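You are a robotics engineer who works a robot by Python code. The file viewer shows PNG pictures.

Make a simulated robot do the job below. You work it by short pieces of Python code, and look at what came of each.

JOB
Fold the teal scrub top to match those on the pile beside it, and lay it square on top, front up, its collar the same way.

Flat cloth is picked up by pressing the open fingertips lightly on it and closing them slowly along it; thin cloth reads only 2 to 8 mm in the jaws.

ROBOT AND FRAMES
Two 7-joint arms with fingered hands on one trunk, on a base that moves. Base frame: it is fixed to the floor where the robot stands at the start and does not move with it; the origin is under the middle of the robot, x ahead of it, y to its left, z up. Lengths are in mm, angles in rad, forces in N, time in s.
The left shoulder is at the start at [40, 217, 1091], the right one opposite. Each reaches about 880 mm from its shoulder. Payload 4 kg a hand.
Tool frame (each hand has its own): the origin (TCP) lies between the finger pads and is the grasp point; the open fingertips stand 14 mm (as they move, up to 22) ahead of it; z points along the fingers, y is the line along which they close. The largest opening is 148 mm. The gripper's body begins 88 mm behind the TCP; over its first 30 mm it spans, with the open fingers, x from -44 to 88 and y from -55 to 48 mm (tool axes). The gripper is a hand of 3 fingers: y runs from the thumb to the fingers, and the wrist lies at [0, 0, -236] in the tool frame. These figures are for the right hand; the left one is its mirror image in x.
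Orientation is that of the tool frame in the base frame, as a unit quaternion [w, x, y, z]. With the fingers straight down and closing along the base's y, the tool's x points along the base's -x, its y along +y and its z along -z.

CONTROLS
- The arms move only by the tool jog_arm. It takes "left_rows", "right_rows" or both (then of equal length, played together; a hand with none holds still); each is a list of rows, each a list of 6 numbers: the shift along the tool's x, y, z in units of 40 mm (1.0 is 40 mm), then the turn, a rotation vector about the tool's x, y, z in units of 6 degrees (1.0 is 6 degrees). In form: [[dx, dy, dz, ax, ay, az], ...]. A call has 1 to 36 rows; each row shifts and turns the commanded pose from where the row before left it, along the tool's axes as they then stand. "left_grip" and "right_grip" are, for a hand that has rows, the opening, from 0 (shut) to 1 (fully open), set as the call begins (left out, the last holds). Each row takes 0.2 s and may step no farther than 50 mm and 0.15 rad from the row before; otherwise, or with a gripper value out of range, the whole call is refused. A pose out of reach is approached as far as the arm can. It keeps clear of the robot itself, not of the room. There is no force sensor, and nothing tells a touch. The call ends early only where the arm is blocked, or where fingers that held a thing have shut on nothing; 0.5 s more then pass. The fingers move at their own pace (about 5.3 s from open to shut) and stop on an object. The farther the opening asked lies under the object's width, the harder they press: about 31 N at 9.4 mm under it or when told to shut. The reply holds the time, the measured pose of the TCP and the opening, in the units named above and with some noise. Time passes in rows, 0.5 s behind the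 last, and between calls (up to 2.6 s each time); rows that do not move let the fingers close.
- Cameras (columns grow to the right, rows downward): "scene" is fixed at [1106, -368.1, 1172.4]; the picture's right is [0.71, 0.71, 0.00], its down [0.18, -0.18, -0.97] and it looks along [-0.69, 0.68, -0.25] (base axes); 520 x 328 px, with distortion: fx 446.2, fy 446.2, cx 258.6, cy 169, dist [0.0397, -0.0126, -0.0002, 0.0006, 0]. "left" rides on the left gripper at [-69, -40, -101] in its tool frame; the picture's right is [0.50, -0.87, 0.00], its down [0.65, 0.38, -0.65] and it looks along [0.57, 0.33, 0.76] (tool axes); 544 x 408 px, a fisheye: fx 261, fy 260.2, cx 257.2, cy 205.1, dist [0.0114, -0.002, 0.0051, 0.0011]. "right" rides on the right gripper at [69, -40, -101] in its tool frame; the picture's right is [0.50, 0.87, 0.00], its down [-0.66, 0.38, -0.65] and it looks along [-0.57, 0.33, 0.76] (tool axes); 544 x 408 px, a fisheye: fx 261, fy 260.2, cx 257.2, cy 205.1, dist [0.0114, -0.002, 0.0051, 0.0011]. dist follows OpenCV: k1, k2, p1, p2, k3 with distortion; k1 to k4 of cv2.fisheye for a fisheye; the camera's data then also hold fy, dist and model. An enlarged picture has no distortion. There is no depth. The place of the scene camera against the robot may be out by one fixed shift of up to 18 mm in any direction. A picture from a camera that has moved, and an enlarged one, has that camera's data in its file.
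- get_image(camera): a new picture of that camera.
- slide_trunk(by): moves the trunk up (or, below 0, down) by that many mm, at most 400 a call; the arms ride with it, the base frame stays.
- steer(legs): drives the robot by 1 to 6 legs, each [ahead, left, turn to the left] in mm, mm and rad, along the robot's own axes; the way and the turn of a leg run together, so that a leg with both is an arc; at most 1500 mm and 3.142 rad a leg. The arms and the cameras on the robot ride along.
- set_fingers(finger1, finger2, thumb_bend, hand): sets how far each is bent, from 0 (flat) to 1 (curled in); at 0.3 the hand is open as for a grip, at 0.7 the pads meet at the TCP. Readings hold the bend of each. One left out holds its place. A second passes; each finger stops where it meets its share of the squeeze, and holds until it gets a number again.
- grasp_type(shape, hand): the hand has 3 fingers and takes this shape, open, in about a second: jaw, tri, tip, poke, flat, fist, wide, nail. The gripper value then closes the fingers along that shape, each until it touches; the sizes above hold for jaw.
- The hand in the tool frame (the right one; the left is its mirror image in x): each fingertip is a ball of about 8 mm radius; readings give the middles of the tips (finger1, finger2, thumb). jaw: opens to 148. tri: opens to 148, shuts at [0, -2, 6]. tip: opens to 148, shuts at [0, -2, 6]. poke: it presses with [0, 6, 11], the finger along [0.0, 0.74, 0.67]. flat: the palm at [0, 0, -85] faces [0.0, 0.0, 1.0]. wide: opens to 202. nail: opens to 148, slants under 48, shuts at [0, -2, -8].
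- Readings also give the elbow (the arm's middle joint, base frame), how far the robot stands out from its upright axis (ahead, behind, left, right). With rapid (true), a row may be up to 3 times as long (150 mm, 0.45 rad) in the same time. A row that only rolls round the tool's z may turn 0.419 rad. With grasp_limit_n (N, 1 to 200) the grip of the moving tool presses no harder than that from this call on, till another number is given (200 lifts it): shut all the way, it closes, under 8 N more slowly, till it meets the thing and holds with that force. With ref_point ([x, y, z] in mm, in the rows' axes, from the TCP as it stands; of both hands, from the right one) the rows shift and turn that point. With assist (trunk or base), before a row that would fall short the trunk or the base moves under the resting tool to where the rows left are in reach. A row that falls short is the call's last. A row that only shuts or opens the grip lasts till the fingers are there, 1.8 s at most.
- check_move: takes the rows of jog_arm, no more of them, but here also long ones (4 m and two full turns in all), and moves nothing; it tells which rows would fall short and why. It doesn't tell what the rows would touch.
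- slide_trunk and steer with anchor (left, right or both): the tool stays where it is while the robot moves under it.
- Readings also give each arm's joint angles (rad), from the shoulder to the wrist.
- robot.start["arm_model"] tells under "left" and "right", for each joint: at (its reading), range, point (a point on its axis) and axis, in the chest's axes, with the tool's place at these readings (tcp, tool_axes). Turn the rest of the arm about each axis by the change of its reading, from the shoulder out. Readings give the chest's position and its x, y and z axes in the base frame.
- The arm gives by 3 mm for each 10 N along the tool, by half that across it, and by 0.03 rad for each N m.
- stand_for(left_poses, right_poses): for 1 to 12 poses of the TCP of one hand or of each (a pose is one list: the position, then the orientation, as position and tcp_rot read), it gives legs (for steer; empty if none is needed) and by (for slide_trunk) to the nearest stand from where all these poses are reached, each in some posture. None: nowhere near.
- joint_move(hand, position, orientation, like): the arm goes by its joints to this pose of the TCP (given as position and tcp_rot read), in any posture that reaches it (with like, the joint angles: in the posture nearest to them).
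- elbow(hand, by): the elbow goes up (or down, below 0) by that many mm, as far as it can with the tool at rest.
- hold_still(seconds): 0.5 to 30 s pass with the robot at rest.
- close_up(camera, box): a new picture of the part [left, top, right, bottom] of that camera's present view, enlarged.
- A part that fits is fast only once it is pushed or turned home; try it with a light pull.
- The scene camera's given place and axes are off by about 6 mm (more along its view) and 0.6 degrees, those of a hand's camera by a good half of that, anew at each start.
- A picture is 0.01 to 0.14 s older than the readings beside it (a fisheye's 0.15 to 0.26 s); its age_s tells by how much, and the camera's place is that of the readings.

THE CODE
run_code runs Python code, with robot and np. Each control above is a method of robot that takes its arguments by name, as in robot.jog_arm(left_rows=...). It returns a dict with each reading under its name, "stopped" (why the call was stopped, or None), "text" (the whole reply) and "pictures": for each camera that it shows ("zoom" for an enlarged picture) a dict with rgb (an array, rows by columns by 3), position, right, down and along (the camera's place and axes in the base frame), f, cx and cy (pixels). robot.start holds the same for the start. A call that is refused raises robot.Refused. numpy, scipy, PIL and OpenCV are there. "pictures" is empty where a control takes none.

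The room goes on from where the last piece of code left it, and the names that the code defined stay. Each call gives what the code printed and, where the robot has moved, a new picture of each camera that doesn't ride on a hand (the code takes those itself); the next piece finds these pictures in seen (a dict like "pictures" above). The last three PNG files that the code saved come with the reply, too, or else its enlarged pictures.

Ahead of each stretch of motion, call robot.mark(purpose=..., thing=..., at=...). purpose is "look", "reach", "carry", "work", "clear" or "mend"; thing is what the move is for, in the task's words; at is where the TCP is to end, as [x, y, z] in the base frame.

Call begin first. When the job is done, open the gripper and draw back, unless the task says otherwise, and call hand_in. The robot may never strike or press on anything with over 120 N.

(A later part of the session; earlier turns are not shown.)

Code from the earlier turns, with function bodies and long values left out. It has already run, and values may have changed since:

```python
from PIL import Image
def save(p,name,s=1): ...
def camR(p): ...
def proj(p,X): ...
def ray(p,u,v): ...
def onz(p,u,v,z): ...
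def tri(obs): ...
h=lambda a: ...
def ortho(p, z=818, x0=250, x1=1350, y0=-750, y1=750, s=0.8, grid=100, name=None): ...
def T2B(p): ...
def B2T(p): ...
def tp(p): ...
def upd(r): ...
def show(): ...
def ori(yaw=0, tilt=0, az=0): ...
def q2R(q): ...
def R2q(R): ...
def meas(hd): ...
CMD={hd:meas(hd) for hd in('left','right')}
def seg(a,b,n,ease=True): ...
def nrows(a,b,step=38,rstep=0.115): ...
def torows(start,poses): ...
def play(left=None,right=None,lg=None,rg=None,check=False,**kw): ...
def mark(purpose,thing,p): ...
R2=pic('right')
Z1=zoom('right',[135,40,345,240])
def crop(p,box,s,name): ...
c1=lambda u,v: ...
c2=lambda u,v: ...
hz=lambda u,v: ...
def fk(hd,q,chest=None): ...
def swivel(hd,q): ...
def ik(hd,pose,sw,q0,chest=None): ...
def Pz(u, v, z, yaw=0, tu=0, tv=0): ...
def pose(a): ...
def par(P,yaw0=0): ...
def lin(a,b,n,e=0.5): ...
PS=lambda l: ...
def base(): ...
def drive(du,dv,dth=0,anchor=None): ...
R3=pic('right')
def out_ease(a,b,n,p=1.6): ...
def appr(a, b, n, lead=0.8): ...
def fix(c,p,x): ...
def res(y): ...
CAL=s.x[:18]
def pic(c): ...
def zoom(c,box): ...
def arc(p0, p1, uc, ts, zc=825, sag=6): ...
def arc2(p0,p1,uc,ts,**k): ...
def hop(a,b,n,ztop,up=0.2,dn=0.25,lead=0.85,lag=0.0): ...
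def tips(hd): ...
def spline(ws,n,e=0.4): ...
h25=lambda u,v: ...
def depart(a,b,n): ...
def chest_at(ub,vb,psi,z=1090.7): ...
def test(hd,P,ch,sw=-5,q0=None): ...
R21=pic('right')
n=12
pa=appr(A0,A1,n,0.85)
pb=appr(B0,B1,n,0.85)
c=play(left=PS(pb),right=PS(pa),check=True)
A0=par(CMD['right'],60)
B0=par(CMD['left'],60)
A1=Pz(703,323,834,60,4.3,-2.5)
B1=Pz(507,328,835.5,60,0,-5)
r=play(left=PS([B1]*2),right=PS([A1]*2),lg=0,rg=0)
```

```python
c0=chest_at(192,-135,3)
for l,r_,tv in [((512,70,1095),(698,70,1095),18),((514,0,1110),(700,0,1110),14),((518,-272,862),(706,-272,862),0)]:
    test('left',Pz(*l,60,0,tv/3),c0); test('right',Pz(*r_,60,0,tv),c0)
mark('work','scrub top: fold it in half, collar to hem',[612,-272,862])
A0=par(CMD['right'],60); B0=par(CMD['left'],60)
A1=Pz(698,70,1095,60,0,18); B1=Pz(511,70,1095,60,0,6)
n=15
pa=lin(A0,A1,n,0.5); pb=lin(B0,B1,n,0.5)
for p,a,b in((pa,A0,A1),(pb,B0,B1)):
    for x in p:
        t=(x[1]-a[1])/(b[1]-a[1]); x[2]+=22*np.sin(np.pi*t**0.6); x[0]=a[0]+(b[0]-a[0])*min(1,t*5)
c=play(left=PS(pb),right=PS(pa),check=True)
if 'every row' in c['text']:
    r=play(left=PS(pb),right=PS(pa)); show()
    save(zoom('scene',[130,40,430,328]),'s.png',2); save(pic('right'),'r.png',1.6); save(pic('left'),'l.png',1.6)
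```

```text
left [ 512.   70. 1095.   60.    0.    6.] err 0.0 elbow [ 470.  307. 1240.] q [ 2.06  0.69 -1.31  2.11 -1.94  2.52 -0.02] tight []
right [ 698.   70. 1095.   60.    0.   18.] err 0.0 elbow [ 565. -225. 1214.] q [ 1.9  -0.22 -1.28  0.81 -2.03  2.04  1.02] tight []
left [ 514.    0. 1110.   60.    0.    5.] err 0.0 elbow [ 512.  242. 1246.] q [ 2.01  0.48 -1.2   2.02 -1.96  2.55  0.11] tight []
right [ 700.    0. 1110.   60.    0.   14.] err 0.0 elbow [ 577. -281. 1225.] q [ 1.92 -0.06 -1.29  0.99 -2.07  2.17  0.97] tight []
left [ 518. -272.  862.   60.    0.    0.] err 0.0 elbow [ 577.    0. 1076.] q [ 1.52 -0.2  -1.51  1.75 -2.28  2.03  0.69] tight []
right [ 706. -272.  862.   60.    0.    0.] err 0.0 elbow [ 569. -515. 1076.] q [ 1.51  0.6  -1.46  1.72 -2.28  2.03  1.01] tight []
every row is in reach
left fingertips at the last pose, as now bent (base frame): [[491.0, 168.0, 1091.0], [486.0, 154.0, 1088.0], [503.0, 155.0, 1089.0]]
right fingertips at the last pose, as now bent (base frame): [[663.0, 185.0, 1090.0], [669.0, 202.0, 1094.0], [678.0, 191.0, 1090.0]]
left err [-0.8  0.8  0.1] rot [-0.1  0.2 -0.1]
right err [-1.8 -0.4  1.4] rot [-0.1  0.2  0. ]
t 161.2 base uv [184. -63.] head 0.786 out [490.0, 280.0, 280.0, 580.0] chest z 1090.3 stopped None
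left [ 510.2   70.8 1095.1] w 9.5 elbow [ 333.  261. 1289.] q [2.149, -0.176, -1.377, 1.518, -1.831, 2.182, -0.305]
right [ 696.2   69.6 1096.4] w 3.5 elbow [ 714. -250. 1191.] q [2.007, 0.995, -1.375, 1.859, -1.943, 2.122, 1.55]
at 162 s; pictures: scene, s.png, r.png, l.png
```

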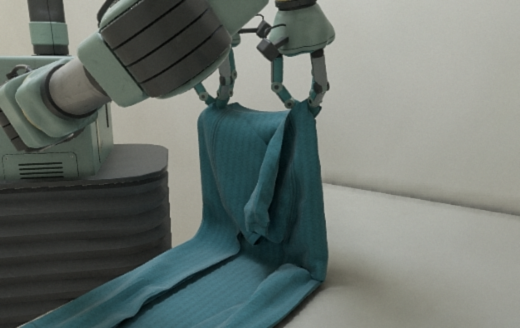

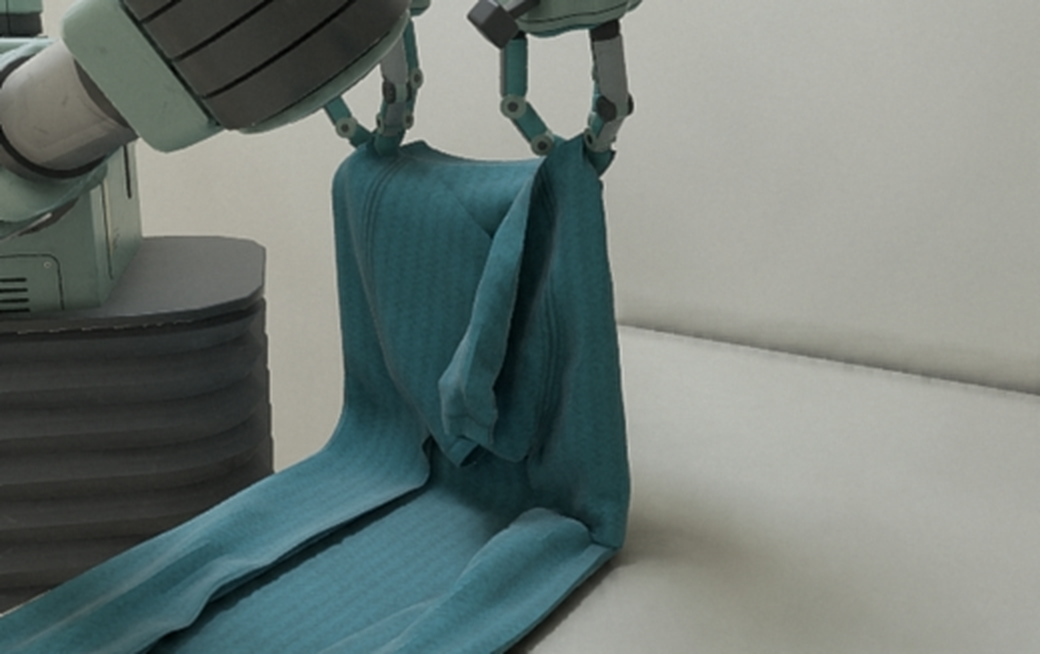

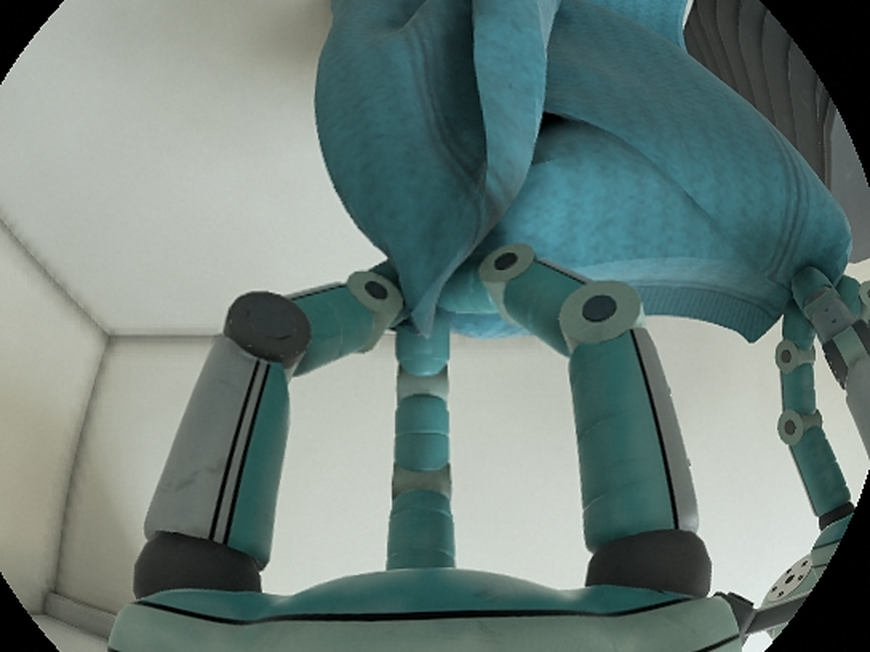

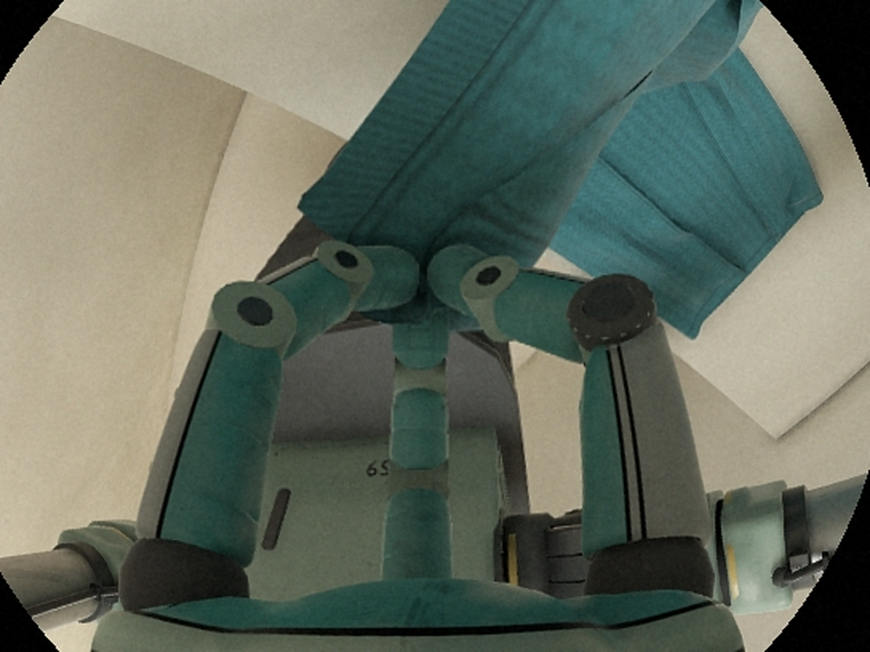

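```python
r=drive(6,-72,np.radians(-42),anchor='both'); show()
for hd in CMD: CMD[hd]=(CMD[hd][0]-[0,0,0.6],CMD[hd][1]); print(par(CMD[hd],60).round(1))
R23=pic('right'); L23=pic('left'); S23=zoom('scene',[130,40,430,328]); save(S23,'s.png',2)
ortho(L23,z=826,x0=420,x1=820,y0=-380,y1=200,s=1.8,grid=50,name='o1.png')
print([onz(S23,*hz(*uv),822).round() for uv in [(622,548),(530,650)]])
```

```text
t 168.5 base uv [ 190. -131.] head 0.051 out [570.0, 280.0, 500.0, 280.0] chest z 1090.4 stopped None
left [ 509.8   73.2 1094.9] w 9.5 elbow [ 455.  311. 1258.] q [2.145, 0.702, -1.398, 2.119, -1.82, 2.398, 0.038]
right [ 696.2   72.3 1096.6] w 3.5 elbow [ 561. -233. 1232.] q [1.967, -0.187, -1.41, 0.859, -1.833, 1.937, 1.082]
[ 5.0980e+02  7.3200e+01  1.0943e+03  5.9900e+01 -2.0000e-01  5.9000e+00]
[6.962e+02 7.230e+01 1.096e+03 6.010e+01 1.000e-01 1.780e+01]
[array([746.,  41., 822.]), array([ 756., -100.,  822.])]
at 169 s; pictures: scene, s.png, o1.png
```

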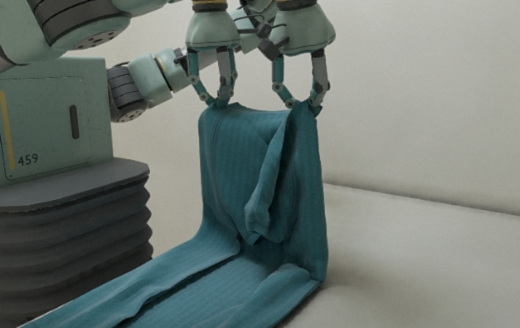

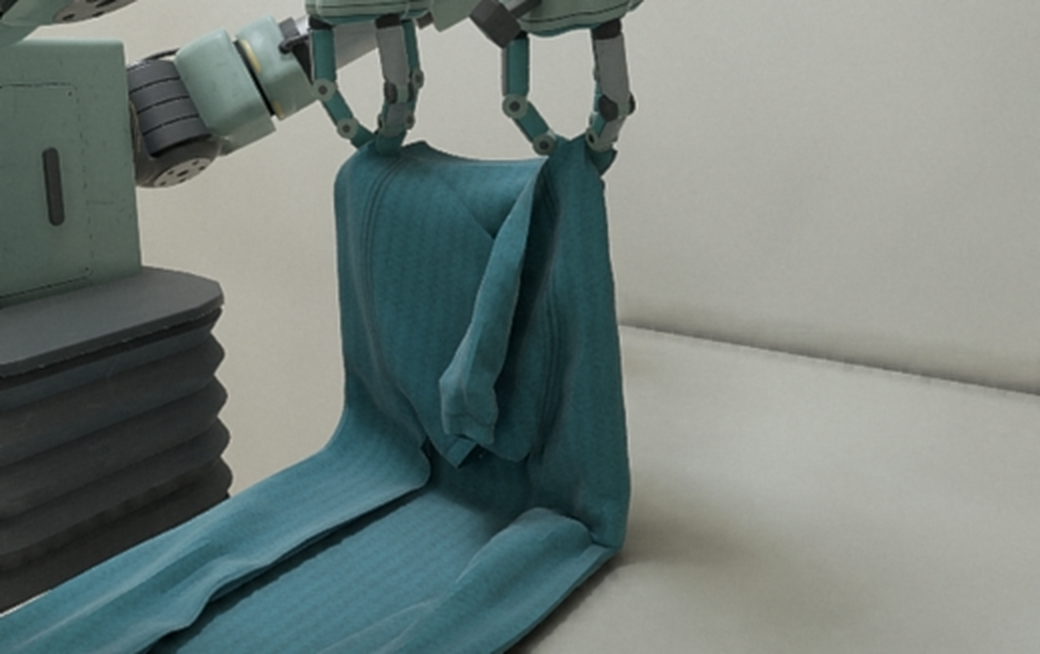

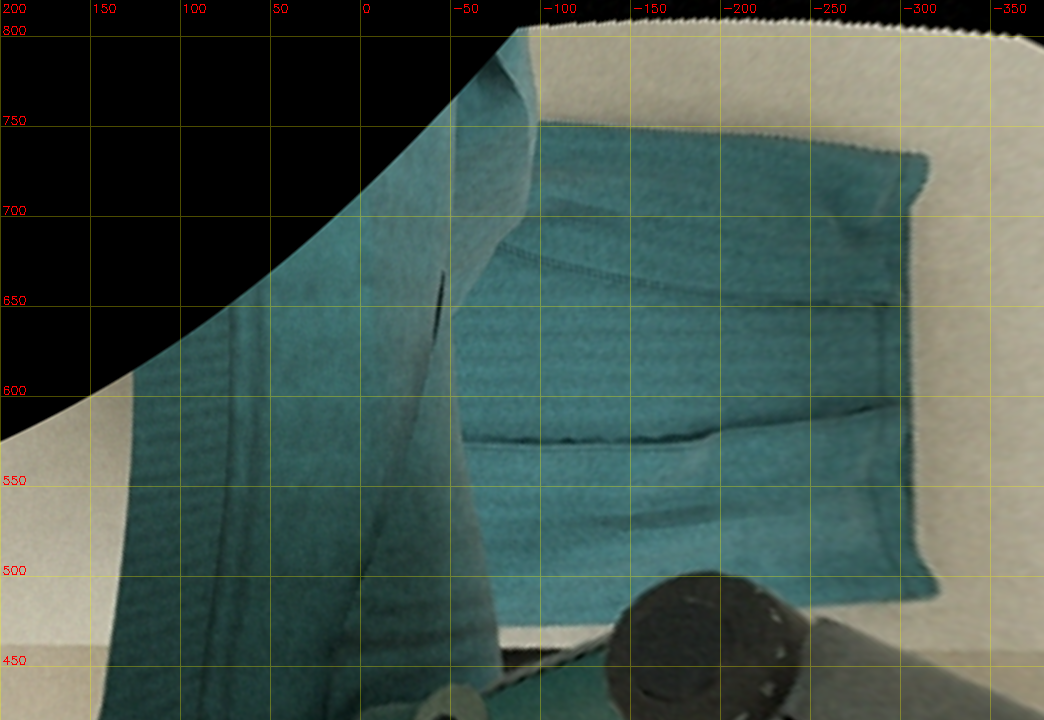

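```python
A0=par(CMD['right'],60); B0=par(CMD['left'],60)
def half(u0,u1,tv0,tvm,tv1):
    return spline([Pz(u0,72.5,1095,60,0,tv0),Pz(u0+1,15,1112,60,0,tvm),Pz(u0+3,-70,1056,60,0,tvm),Pz(u0+6,-180,957,60,0,(tvm+tv1)/2),Pz(u1,-280,862,60,0,tv1)],21,0.5)
pa=half(696,705,17.8,17,14); pb=half(510,517,5.9,6,6)
c=play(left=PS(pb),right=PS(pa),check=True)
if 'every row' in c['text']:
    r=play(left=PS(pb),right=PS(pa)); show()
    R24=pic('right'); L24=pic('left'); save(R24,'r.png',2); save(L24,'l.png',2); save(zoom('scene',[40,170,380,328]),'s.png',2)
```

```text
every row is in reach
left fingertips at the last pose, as now bent (base frame): [[560.0, -178.0, 858.0], [555.0, -193.0, 856.0], [572.0, -191.0, 857.0]]
right fingertips at the last pose, as now bent (base frame): [[733.0, -161.0, 856.0], [739.0, -143.0, 858.0], [747.0, -155.0, 855.0]]
left err [ 0.2 -2.3  0.5] rot [ 0.   0.1 -0.1]
right err [-1.2 -2.  -0.3] rot [0.1 0.2 0. ]
t 174.9 base uv [ 190. -131.] head 0.053 out [560.0, 280.0, 280.0, 520.0] chest z 1090.5 stopped None
left [ 517.2 -282.3  862.5] w 9.5 elbow [ 566.  -31. 1109.] q [1.625, -0.295, -1.592, 1.632, -2.152, 1.995, 0.688]
right [ 703.8 -282.   861.7] w 3.5 elbow [ 537. -565. 1086.] q [1.546, 0.773, -1.525, 1.778, -1.965, 1.662, 1.073]
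at 175 s; pictures: scene, r.png, l.png, s.png
```

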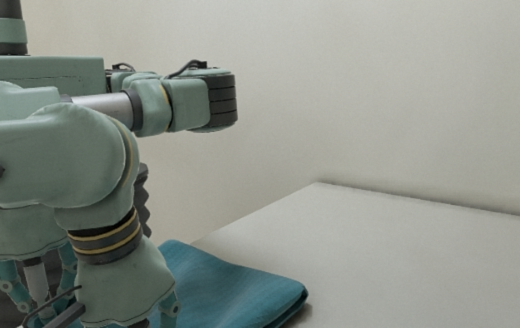

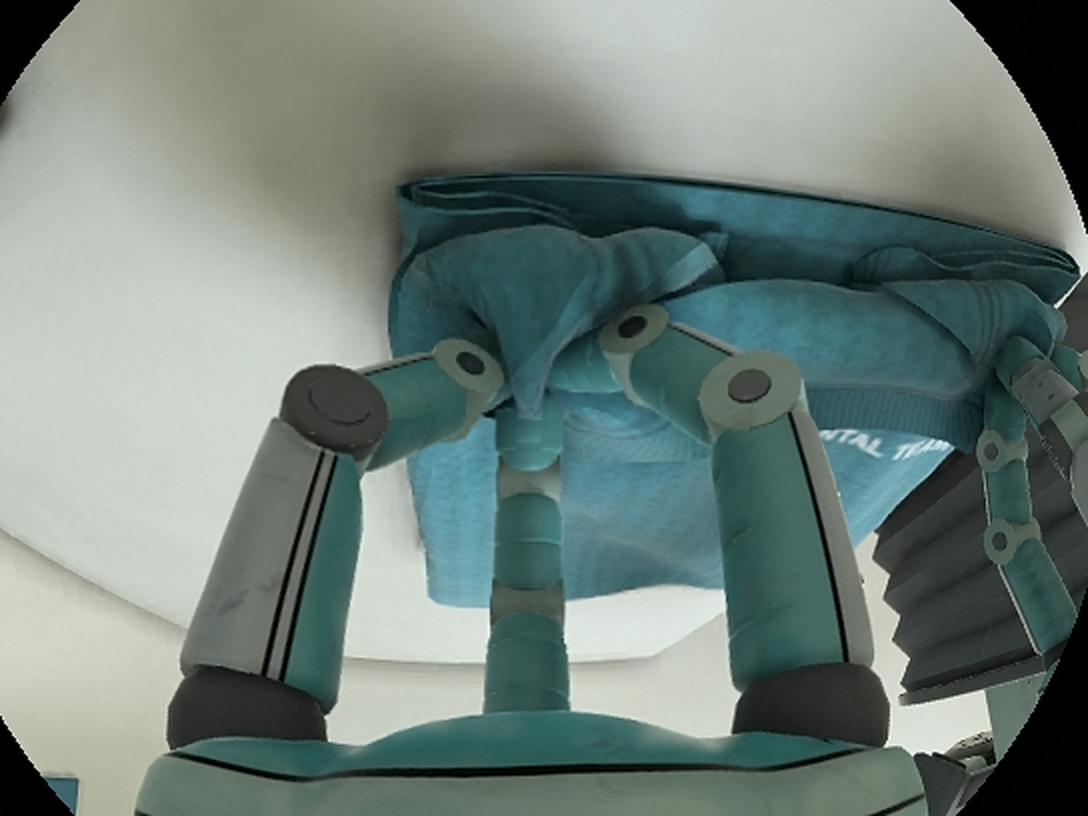

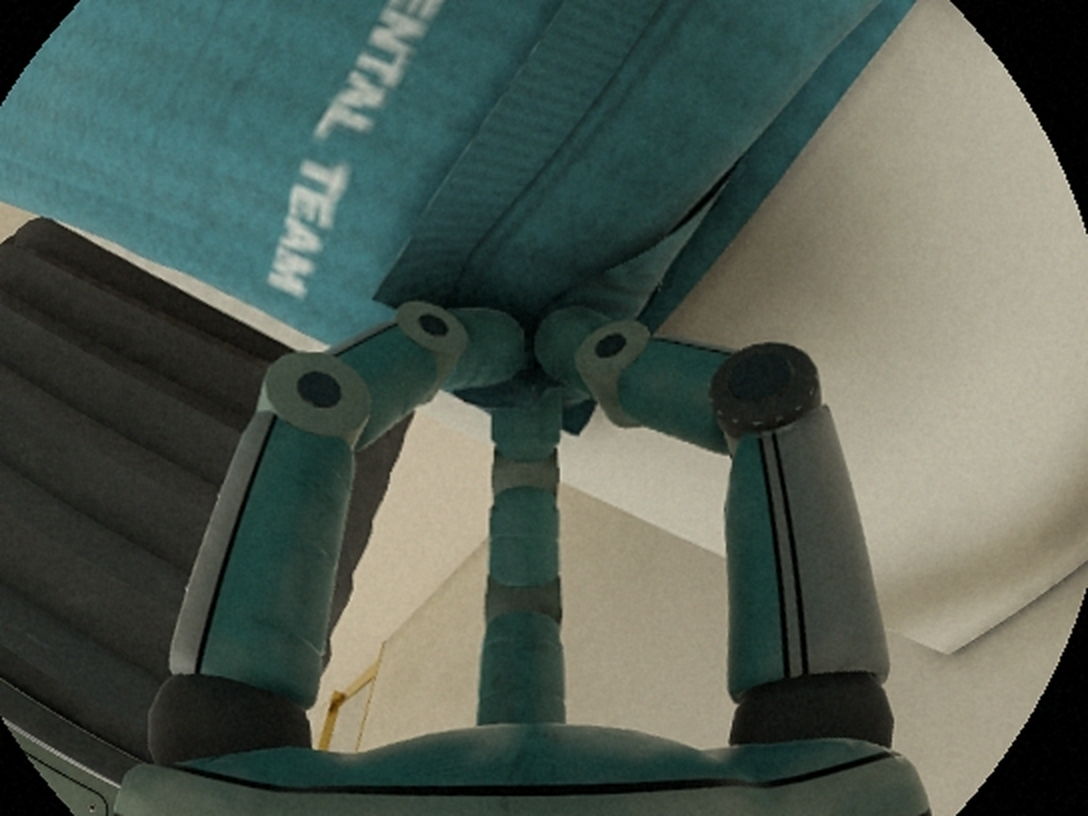

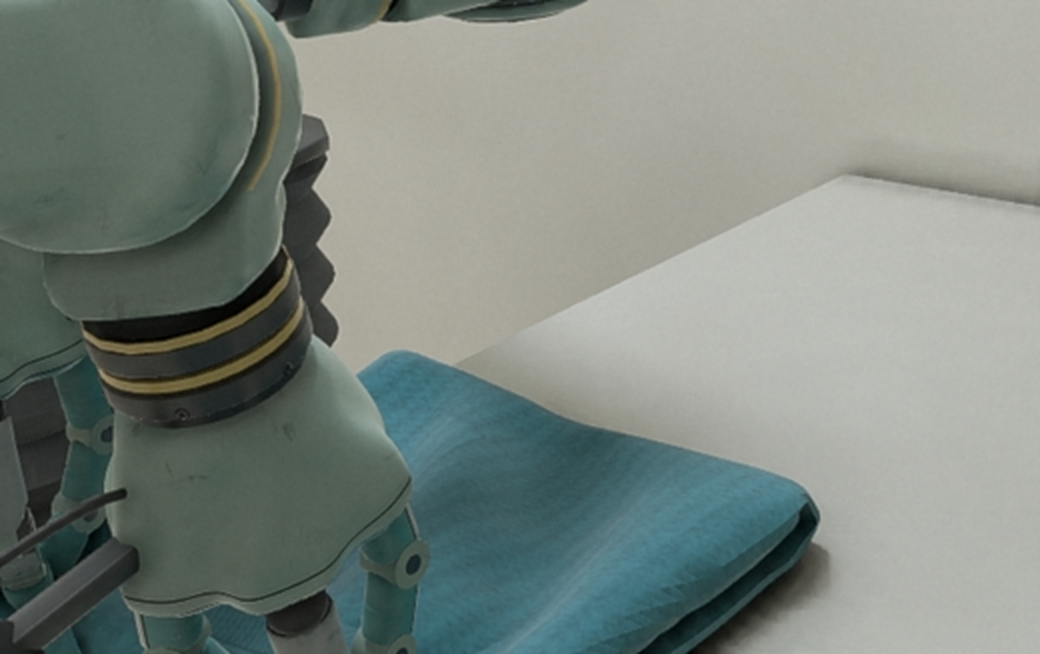

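```python
Z=zoom('scene',[40,170,380,328])
print('fold far corner',[onz(Z,*hz(818,518),z).round() for z in (828,835,842)])
print('tri far',tri([(Z,*hz(805,495)),(R24,*hz(432,600))]))
print('near top',[onz(Z,*hz(400,351),z).round() for z in (840,850,860)])
print('hem',[onz(R24,*hz(*uv),822).round() for uv in [(398,187),(600,177),(850,200),(1075,250)]])
print('curl front',[onz(R24,*hz(*uv),845).round() for uv in [(530,226),(800,283),(1000,282)]])
print('HPS near',[onz(L24,*hz(373,299),z).round() for z in (850,860,870)],tri([(L24,*hz(373,299)),(R24,*hz(975,452))]))
print('text',tri([(L24,*hz(325,133)),(R24,*hz(880,450))]))
ortho(R24,z=840,x0=420,x1=820,y0=-380,y1=120,s=2,grid=50,name='o1.png')
```

```text
fold far corner [array([748., -19., 828.]), array([754., -30., 835.]), array([759., -41., 842.])]
tri far (array([759.38950252, -53.91250141, 858.58899575]), [array([0.3, 1.2]), array([0.4, 0.8])])
near top [array([454.,  -8., 840.]), array([471., -24., 850.]), array([489., -40., 860.])]
hem [array([ 736., -314.,  822.]), array([ 684., -317.,  822.]), array([ 609., -318.,  822.]), array([ 483., -321.,  822.])]
curl front [array([ 702., -316.,  845.]), array([ 631., -303.,  845.]), array([ 554., -313.,  845.])]
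HPS near [array([ 512., -241.,  850.]), array([ 518., -242.,  860.]), array([ 524., -243.,  870.])] (array([ 521.00888157, -243.96736161,  866.66335692]), [array([0.9, 3.2]), array([-1.6,  0.2])])
text (array([ 544.00943346, -212.5298317 ,  845.30177518]), [array([0.5, 1.3]), array([-0.7,  0.3])])
at 175 s; pictures: o1.png
```

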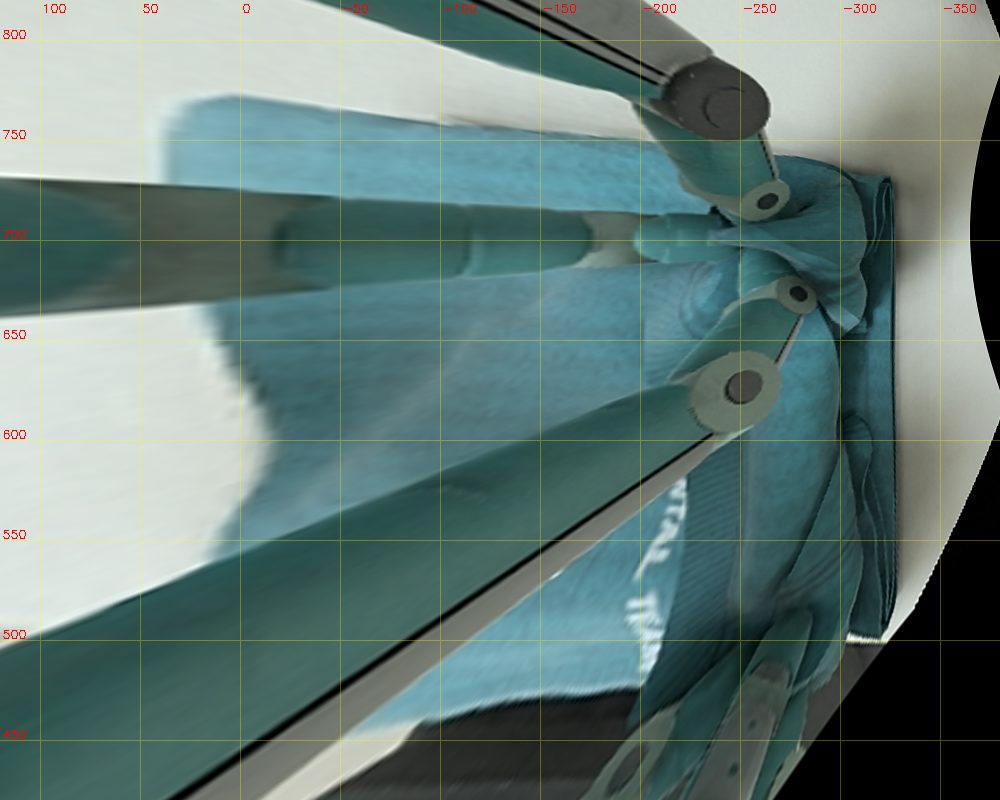

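```python
show()
ps=pic('scene'); pl=pic('left'); pr=pic('right')
save(ps,'s.png',2); save(pl,'l.png',2); save(pr,'r.png',2)
```

```text
t 174.9 base uv [ 190. -131.] head 0.053 out [560.0, 280.0, 280.0, 520.0] chest z 1090.5 stopped None
left [ 517.2 -282.3  862.5] w 9.5 elbow [ 566.  -31. 1109.] q [1.625, -0.295, -1.592, 1.632, -2.152, 1.995, 0.688]
right [ 703.8 -282.   861.7] w 3.5 elbow [ 537. -565. 1086.] q [1.546, 0.773, -1.525, 1.778, -1.965, 1.662, 1.073]
at 175 s; pictures: s.png, l.png, r.png
```

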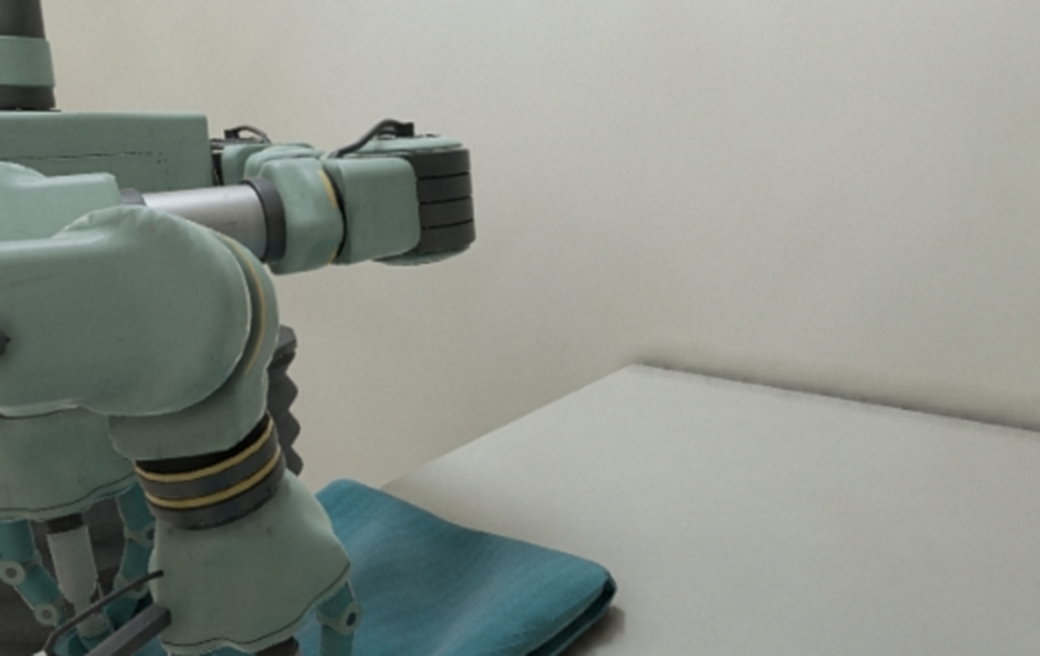

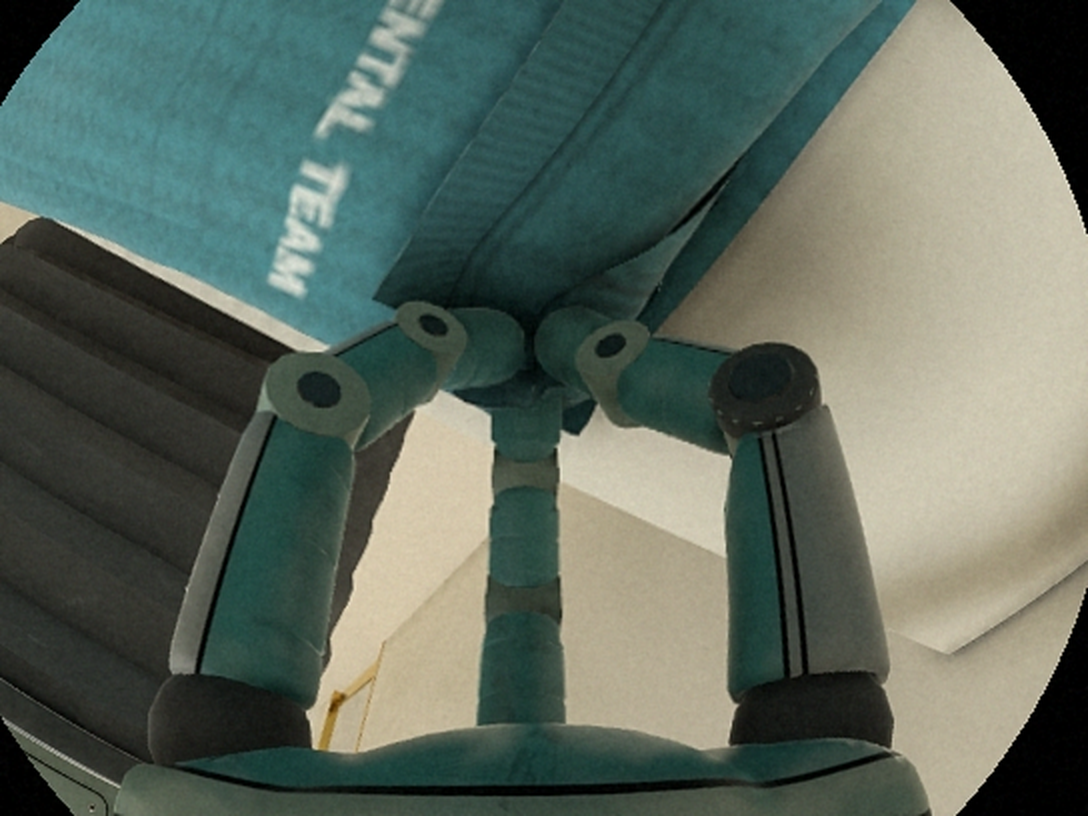

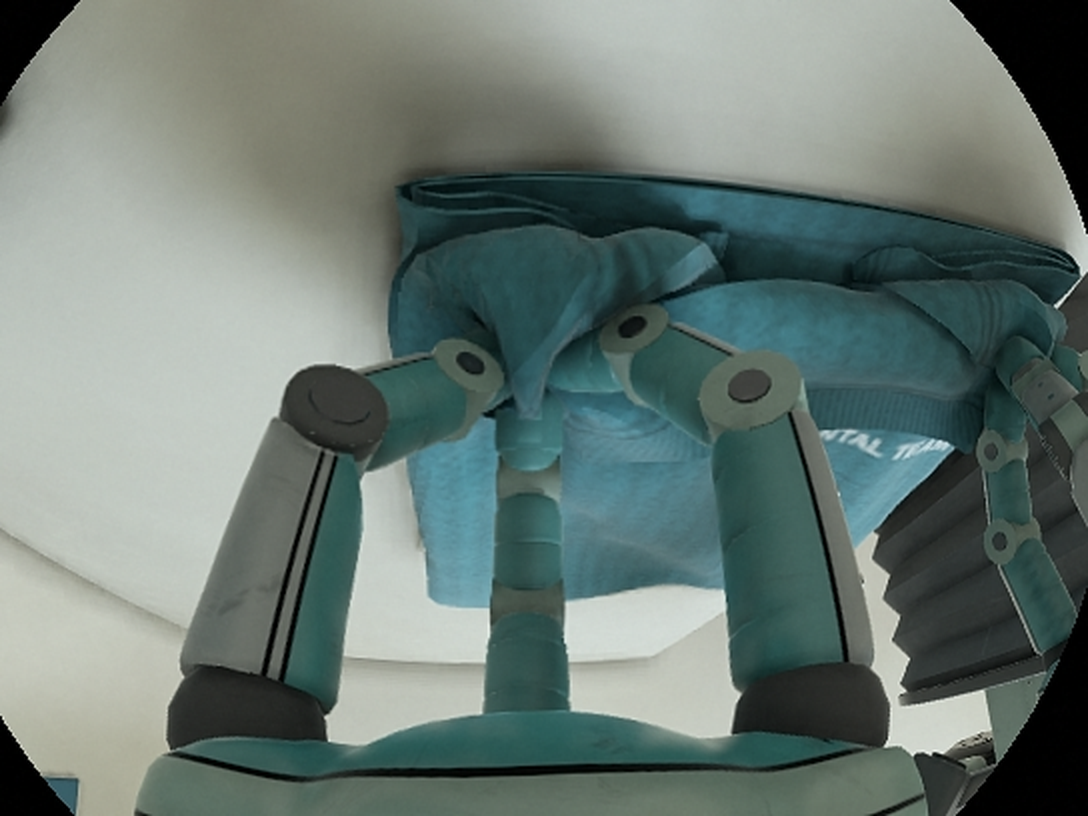

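```python
pics={k:v for k,v in list(globals().items()) if isinstance(v,dict) and 'rgb' in v}
for k,v in pics.items(): print(k,np.round(v['position']),v['rgb'].shape[:2],np.round(v['along'],2))
import os
print(sorted(os.listdir('.')))
a=ortho(pl,845,440,800,-380,40,2,20,'ol.png'); b=ortho(pr,845,440,800,-380,40,2,20,'or.png')
```

```text
L [ 434.  229. 1188.] (408, 544) [-0.57  0.33 -0.76]
R_ [ 310.  -99. 1181.] (408, 544) [ 0.57  0.33 -0.76]
S [1106. -368. 1172.] (328, 520) [-0.69  0.68 -0.25]
ZS [1106. -368. 1172.] (327, 520) [-0.69  0.68 -0.25]
R1 [ 508. -158. 1180.] (408, 544) [ 0.56  0.33 -0.76]
L1 [ 632.  170. 1187.] (408, 544) [-0.57  0.32 -0.76]
ps [1028. -554. 1173.] (328, 520) [-0.55  0.8  -0.25]
R2 [ 671. -443. 1212.] (408, 544) [ 0.8  -0.06 -0.6 ]
Z1 [ 671. -443. 1212.] (544, 544) [ 0.8  -0.06 -0.6 ]
Z2 [ 671. -443. 1212.] (544, 544) [ 0.8  -0.06 -0.6 ]
Z3 [ 671. -443. 1212.] (544, 544) [ 0.8  -0.06 -0.6 ]
R0t [ 288. -151. 1181.] (408, 544) [ 0.62  0.22 -0.76]
Zs [1028. -554. 1173.] (327, 520) [-0.55  0.8  -0.25]
pl [ 584. -254.  965.] (408, 544) [-0.57 -0.24 -0.78]
pr [ 706. -383.  941.] (408, 544) [-0.    0.82 -0.58]
R3 [ 611. -339. 1051.] (408, 544) [ 0.68  0.2  -0.71]
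L3 [ 558.  316. 1049.] (408, 544) [-0.07 -0.65 -0.75]
L0t [ 467.  149. 1188.] (408, 544) [-0.5   0.42 -0.76]
Zp [ 558.  316. 1049.] (544, 544) [-0.07 -0.65 -0.75]
R4 [ 585. -255.  942.] (408, 544) [ 0.57  0.33 -0.76]
L4 [469. 321. 943.] (408, 544) [ 0.57 -0.33 -0.76]
S5 [1024. -556. 1172.] (328, 520) [-0.55  0.79 -0.25]
R5 [ 585. -255.  959.] (408, 544) [ 0.57  0.33 -0.76]
L5 [469. 320. 960.] (408, 544) [ 0.57 -0.33 -0.76]
S6 [1028. -554. 1173.] (328, 520) [-0.55  0.8  -0.25]
R6 [ 345. -302.  959.] (408, 544) [ 0.57  0.32 -0.76]
L6 [234. 272. 959.] (408, 544) [ 0.56 -0.33 -0.76]
St [1024. -556. 1172.] (328, 520) [-0.55  0.79 -0.25]
R7 [ 457. -305. 1001.] (408, 544) [ 0.33  0.33 -0.89]
L7 [ 512.  273. 1092.] (408, 544) [ 0.38 -0.33 -0.86]
L8 [ 510.  269. 1092.] (408, 544) [ 0.38 -0.33 -0.86]
R9 [ 682. -312.  945.] (408, 544) [-0.33  0.57 -0.76]
L9 [788. 202. 943.] (408, 544) [-0.48 -0.44 -0.76]
S9 [1028. -554. 1173.] (327, 520) [-0.55  0.8  -0.25]
L10 [ 409.  272. 1109.] (408, 544) [ 0.42 -0.33 -0.84]
R10 [ 465. -304. 1006.] (408, 544) [ 0.04  0.33 -0.94]
ZR [ 572. -258. 1052.] (544, 544) [ 0.33  0.56 -0.76]
ZL [582. 272. 966.] (544, 544) [-0.17 -0.57 -0.81]
ZS1 [1028. -554. 1173.] (327, 520) [-0.55  0.8  -0.25]
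ZS2 [1028. -554. 1173.] (327, 520) [-0.55  0.8  -0.25]
R11 [ 878. -333.  949.] (408, 544) [-0.46  0.46 -0.76]
L11 [936. 280. 959.] (408, 544) [ 0.19 -0.53 -0.82]
S11 [1028. -554. 1173.] (328, 520) [-0.55  0.8  -0.25]
L12 [ 751.  284. 1131.] (408, 544) [ 0.12 -0.56 -0.82]
R12 [ 788. -331. 1006.] (408, 544) [-0.26  0.46 -0.85]
Z [1028. -554. 1173.] (327, 520) [-0.55  0.8  -0.25]
R13 [ 698. -331.  967.] (408, 544) [ 0.07  0.46 -0.89]
L13 [567. 289. 961.] (408, 544) [ 0.08 -0.6  -0.8 ]
S13 [1028. -554. 1173.] (327, 520) [-0.55  0.8  -0.25]
R14 [ 733. -332.  976.] (408, 544) [-0.25  0.46 -0.85]
L14 [586. 289. 974.] (408, 544) [-0.16 -0.6  -0.79]
R15 [ 594. -331.  957.] (408, 544) [ 0.12  0.57 -0.82]
L15 [615. 171. 922.] (408, 544) [-0.84 -0.3  -0.46]
R16 [ 572. -258. 1053.] (408, 544) [ 0.33  0.56 -0.76]
L16 [ 654.  245. 1084.] (408, 544) [-0.46 -0.46 -0.76]
L17 [ 828.  281. 1083.] (408, 544) [ 0.31 -0.64 -0.7 ]
R17 [ 572. -259. 1052.] (408, 544) [ 0.33  0.56 -0.76]
L18 [582. 272. 966.] (408, 544) [-0.16 -0.57 -0.81]
R18 [ 572. -258. 1052.] (408, 544) [ 0.33  0.56 -0.76]
R19 [ 618. -340.  953.] (408, 544) [ 0.46  0.46 -0.76]
R20 [ 611. -391. 1052.] (408, 544) [ 0.37  0.54 -0.76]
L20 [ 547.  334. 1045.] (408, 544) [-0.   -0.66 -0.75]
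S20 [1028. -554. 1173.] (328, 520) [-0.55  0.8  -0.25]
R21 [ 682.   33. 1052.] (408, 544) [-0.12  0.64 -0.76]
L21 [ 547.  336. 1045.] (408, 544) [-0.01 -0.66 -0.75]
R22 [696. 256. 968.] (408, 544) [ 0.06  0.62 -0.78]
L22 [573. 378. 958.] (408, 544) [-0.57 -0.39 -0.72]
R23 [ 699.  -34. 1169.] (408, 544) [-0.    0.85 -0.52]
L23 [ 577.  102. 1197.] (408, 544) [-0.57 -0.24 -0.78]
S23 [1028. -554. 1173.] (327, 520) [-0.55  0.8  -0.25]
R24 [ 706. -383.  941.] (408, 544) [-0.    0.82 -0.58]
L24 [ 584. -254.  965.] (408, 544) [-0.57 -0.24 -0.78]
['.link', '.mark', '.new', '.shown', 'c1.png', 'c2.png', 'l.png', 'l0.png', 'left0.png', 'now.json', 'o1.png', 'o2.png', 'o3.png', 'pics', 'printed.txt', 'r.png', 'r0.png', 'right0.png', 's.png', 'scene0.png', 'z1.png', 'z2.png', 'z3.png']
at 175 s; pictures: ol.png, or.png
```

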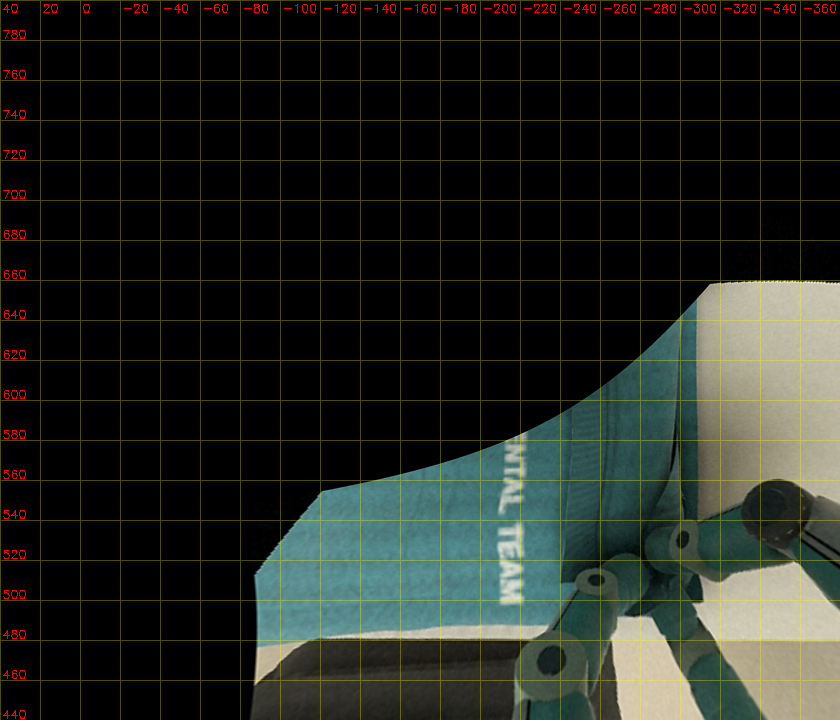

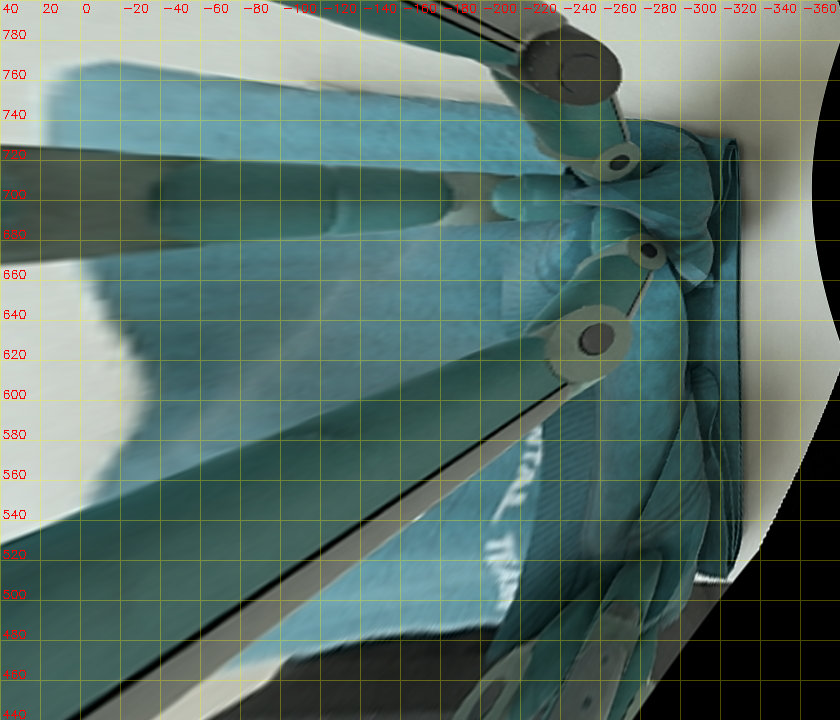

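```python
print(R2.keys(), R3.keys())
save(R2,'z1.png',2)
try:
    R2t=fix('right',tp(R2),CAL); print(R2t['position'])
    ortho(R2t,875,760,1240,-680,-280,2,20,'o1.png')
except Exception as e: print(e)
try:
    Zt=tp(Z1); ortho(Zt,875,760,1240,-680,-280,2,20,'o2.png')
except Exception as e: print(e)
```

```text
dict_keys(['position', 'right', 'down', 'along', 'f', 'cx', 'cy', 'fy', 'dist', 'model', 'age_s', 'rgb']) dict_keys(['position', 'right', 'down', 'along', 'f', 'cx', 'cy', 'fy', 'dist', 'model', 'age_s', 'rgb'])
[ 581.58199281 -555.92196042 1213.77668714]
at 175 s; pictures: z1.png, o1.png, o2.png
```

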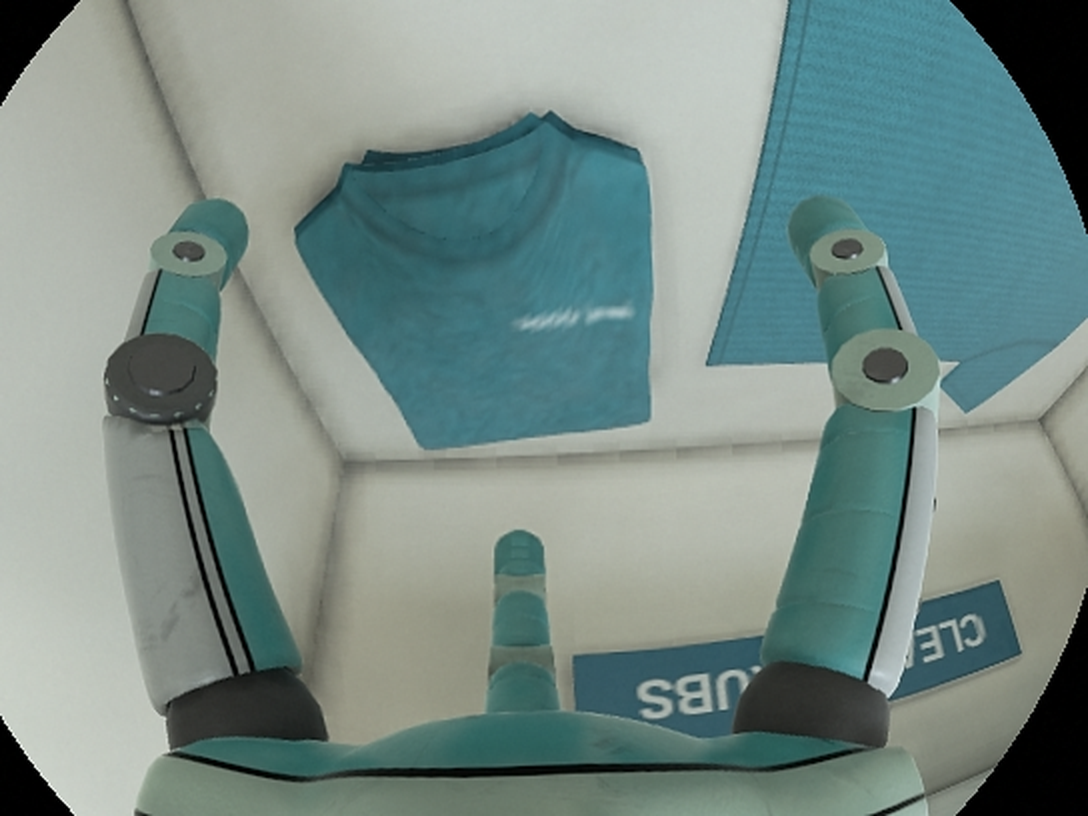

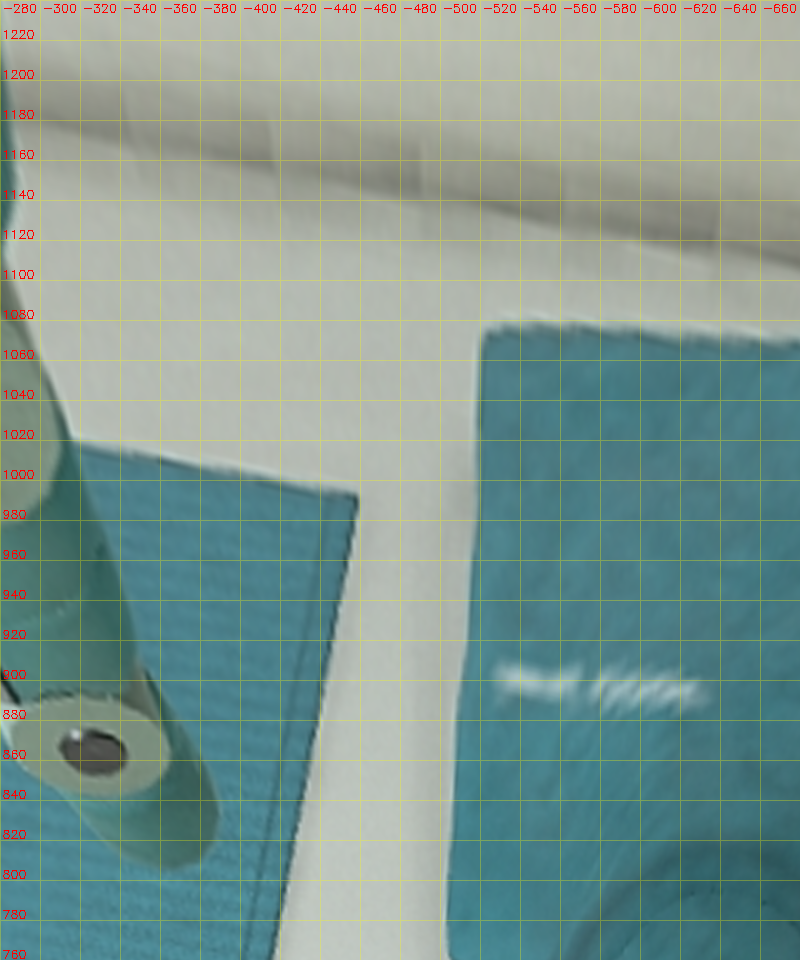

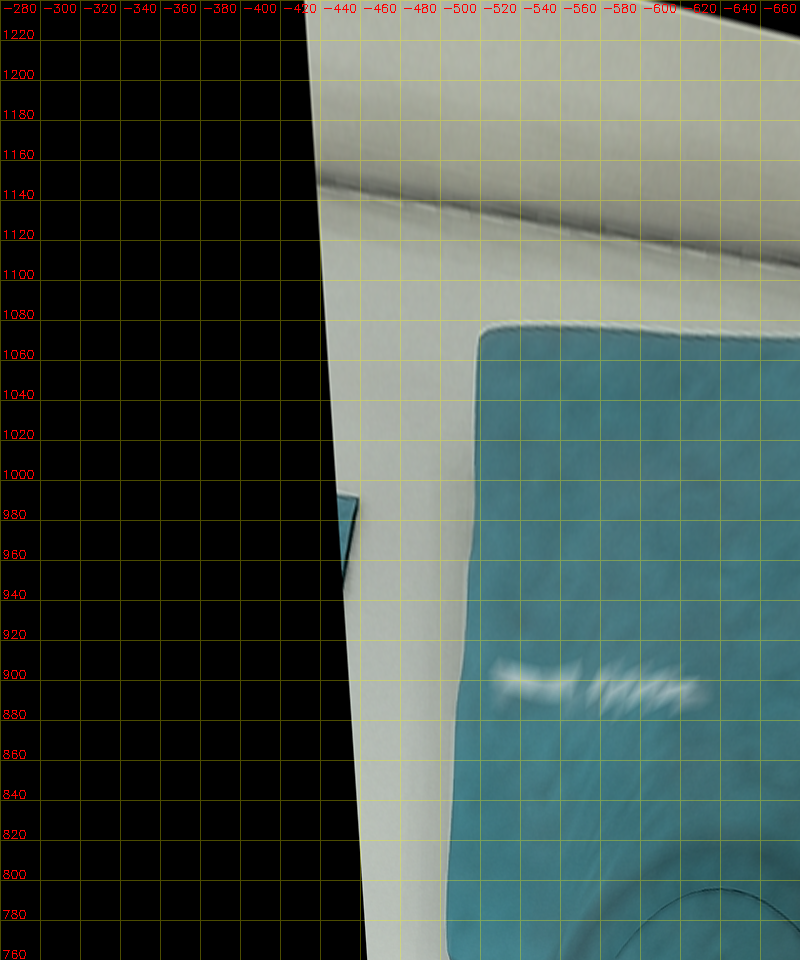

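```python
ortho(R2,875,760,1240,-680,-280,2,20,'o1.png');
ortho(Z1,875,760,1240,-680,-280,2,20,'o2.png');
Z=zoom('scene',[130,210,330,328]); save(Z,'z1.png',2)
```

```text
at 175 s; pictures: o1.png, o2.png, z1.png
```

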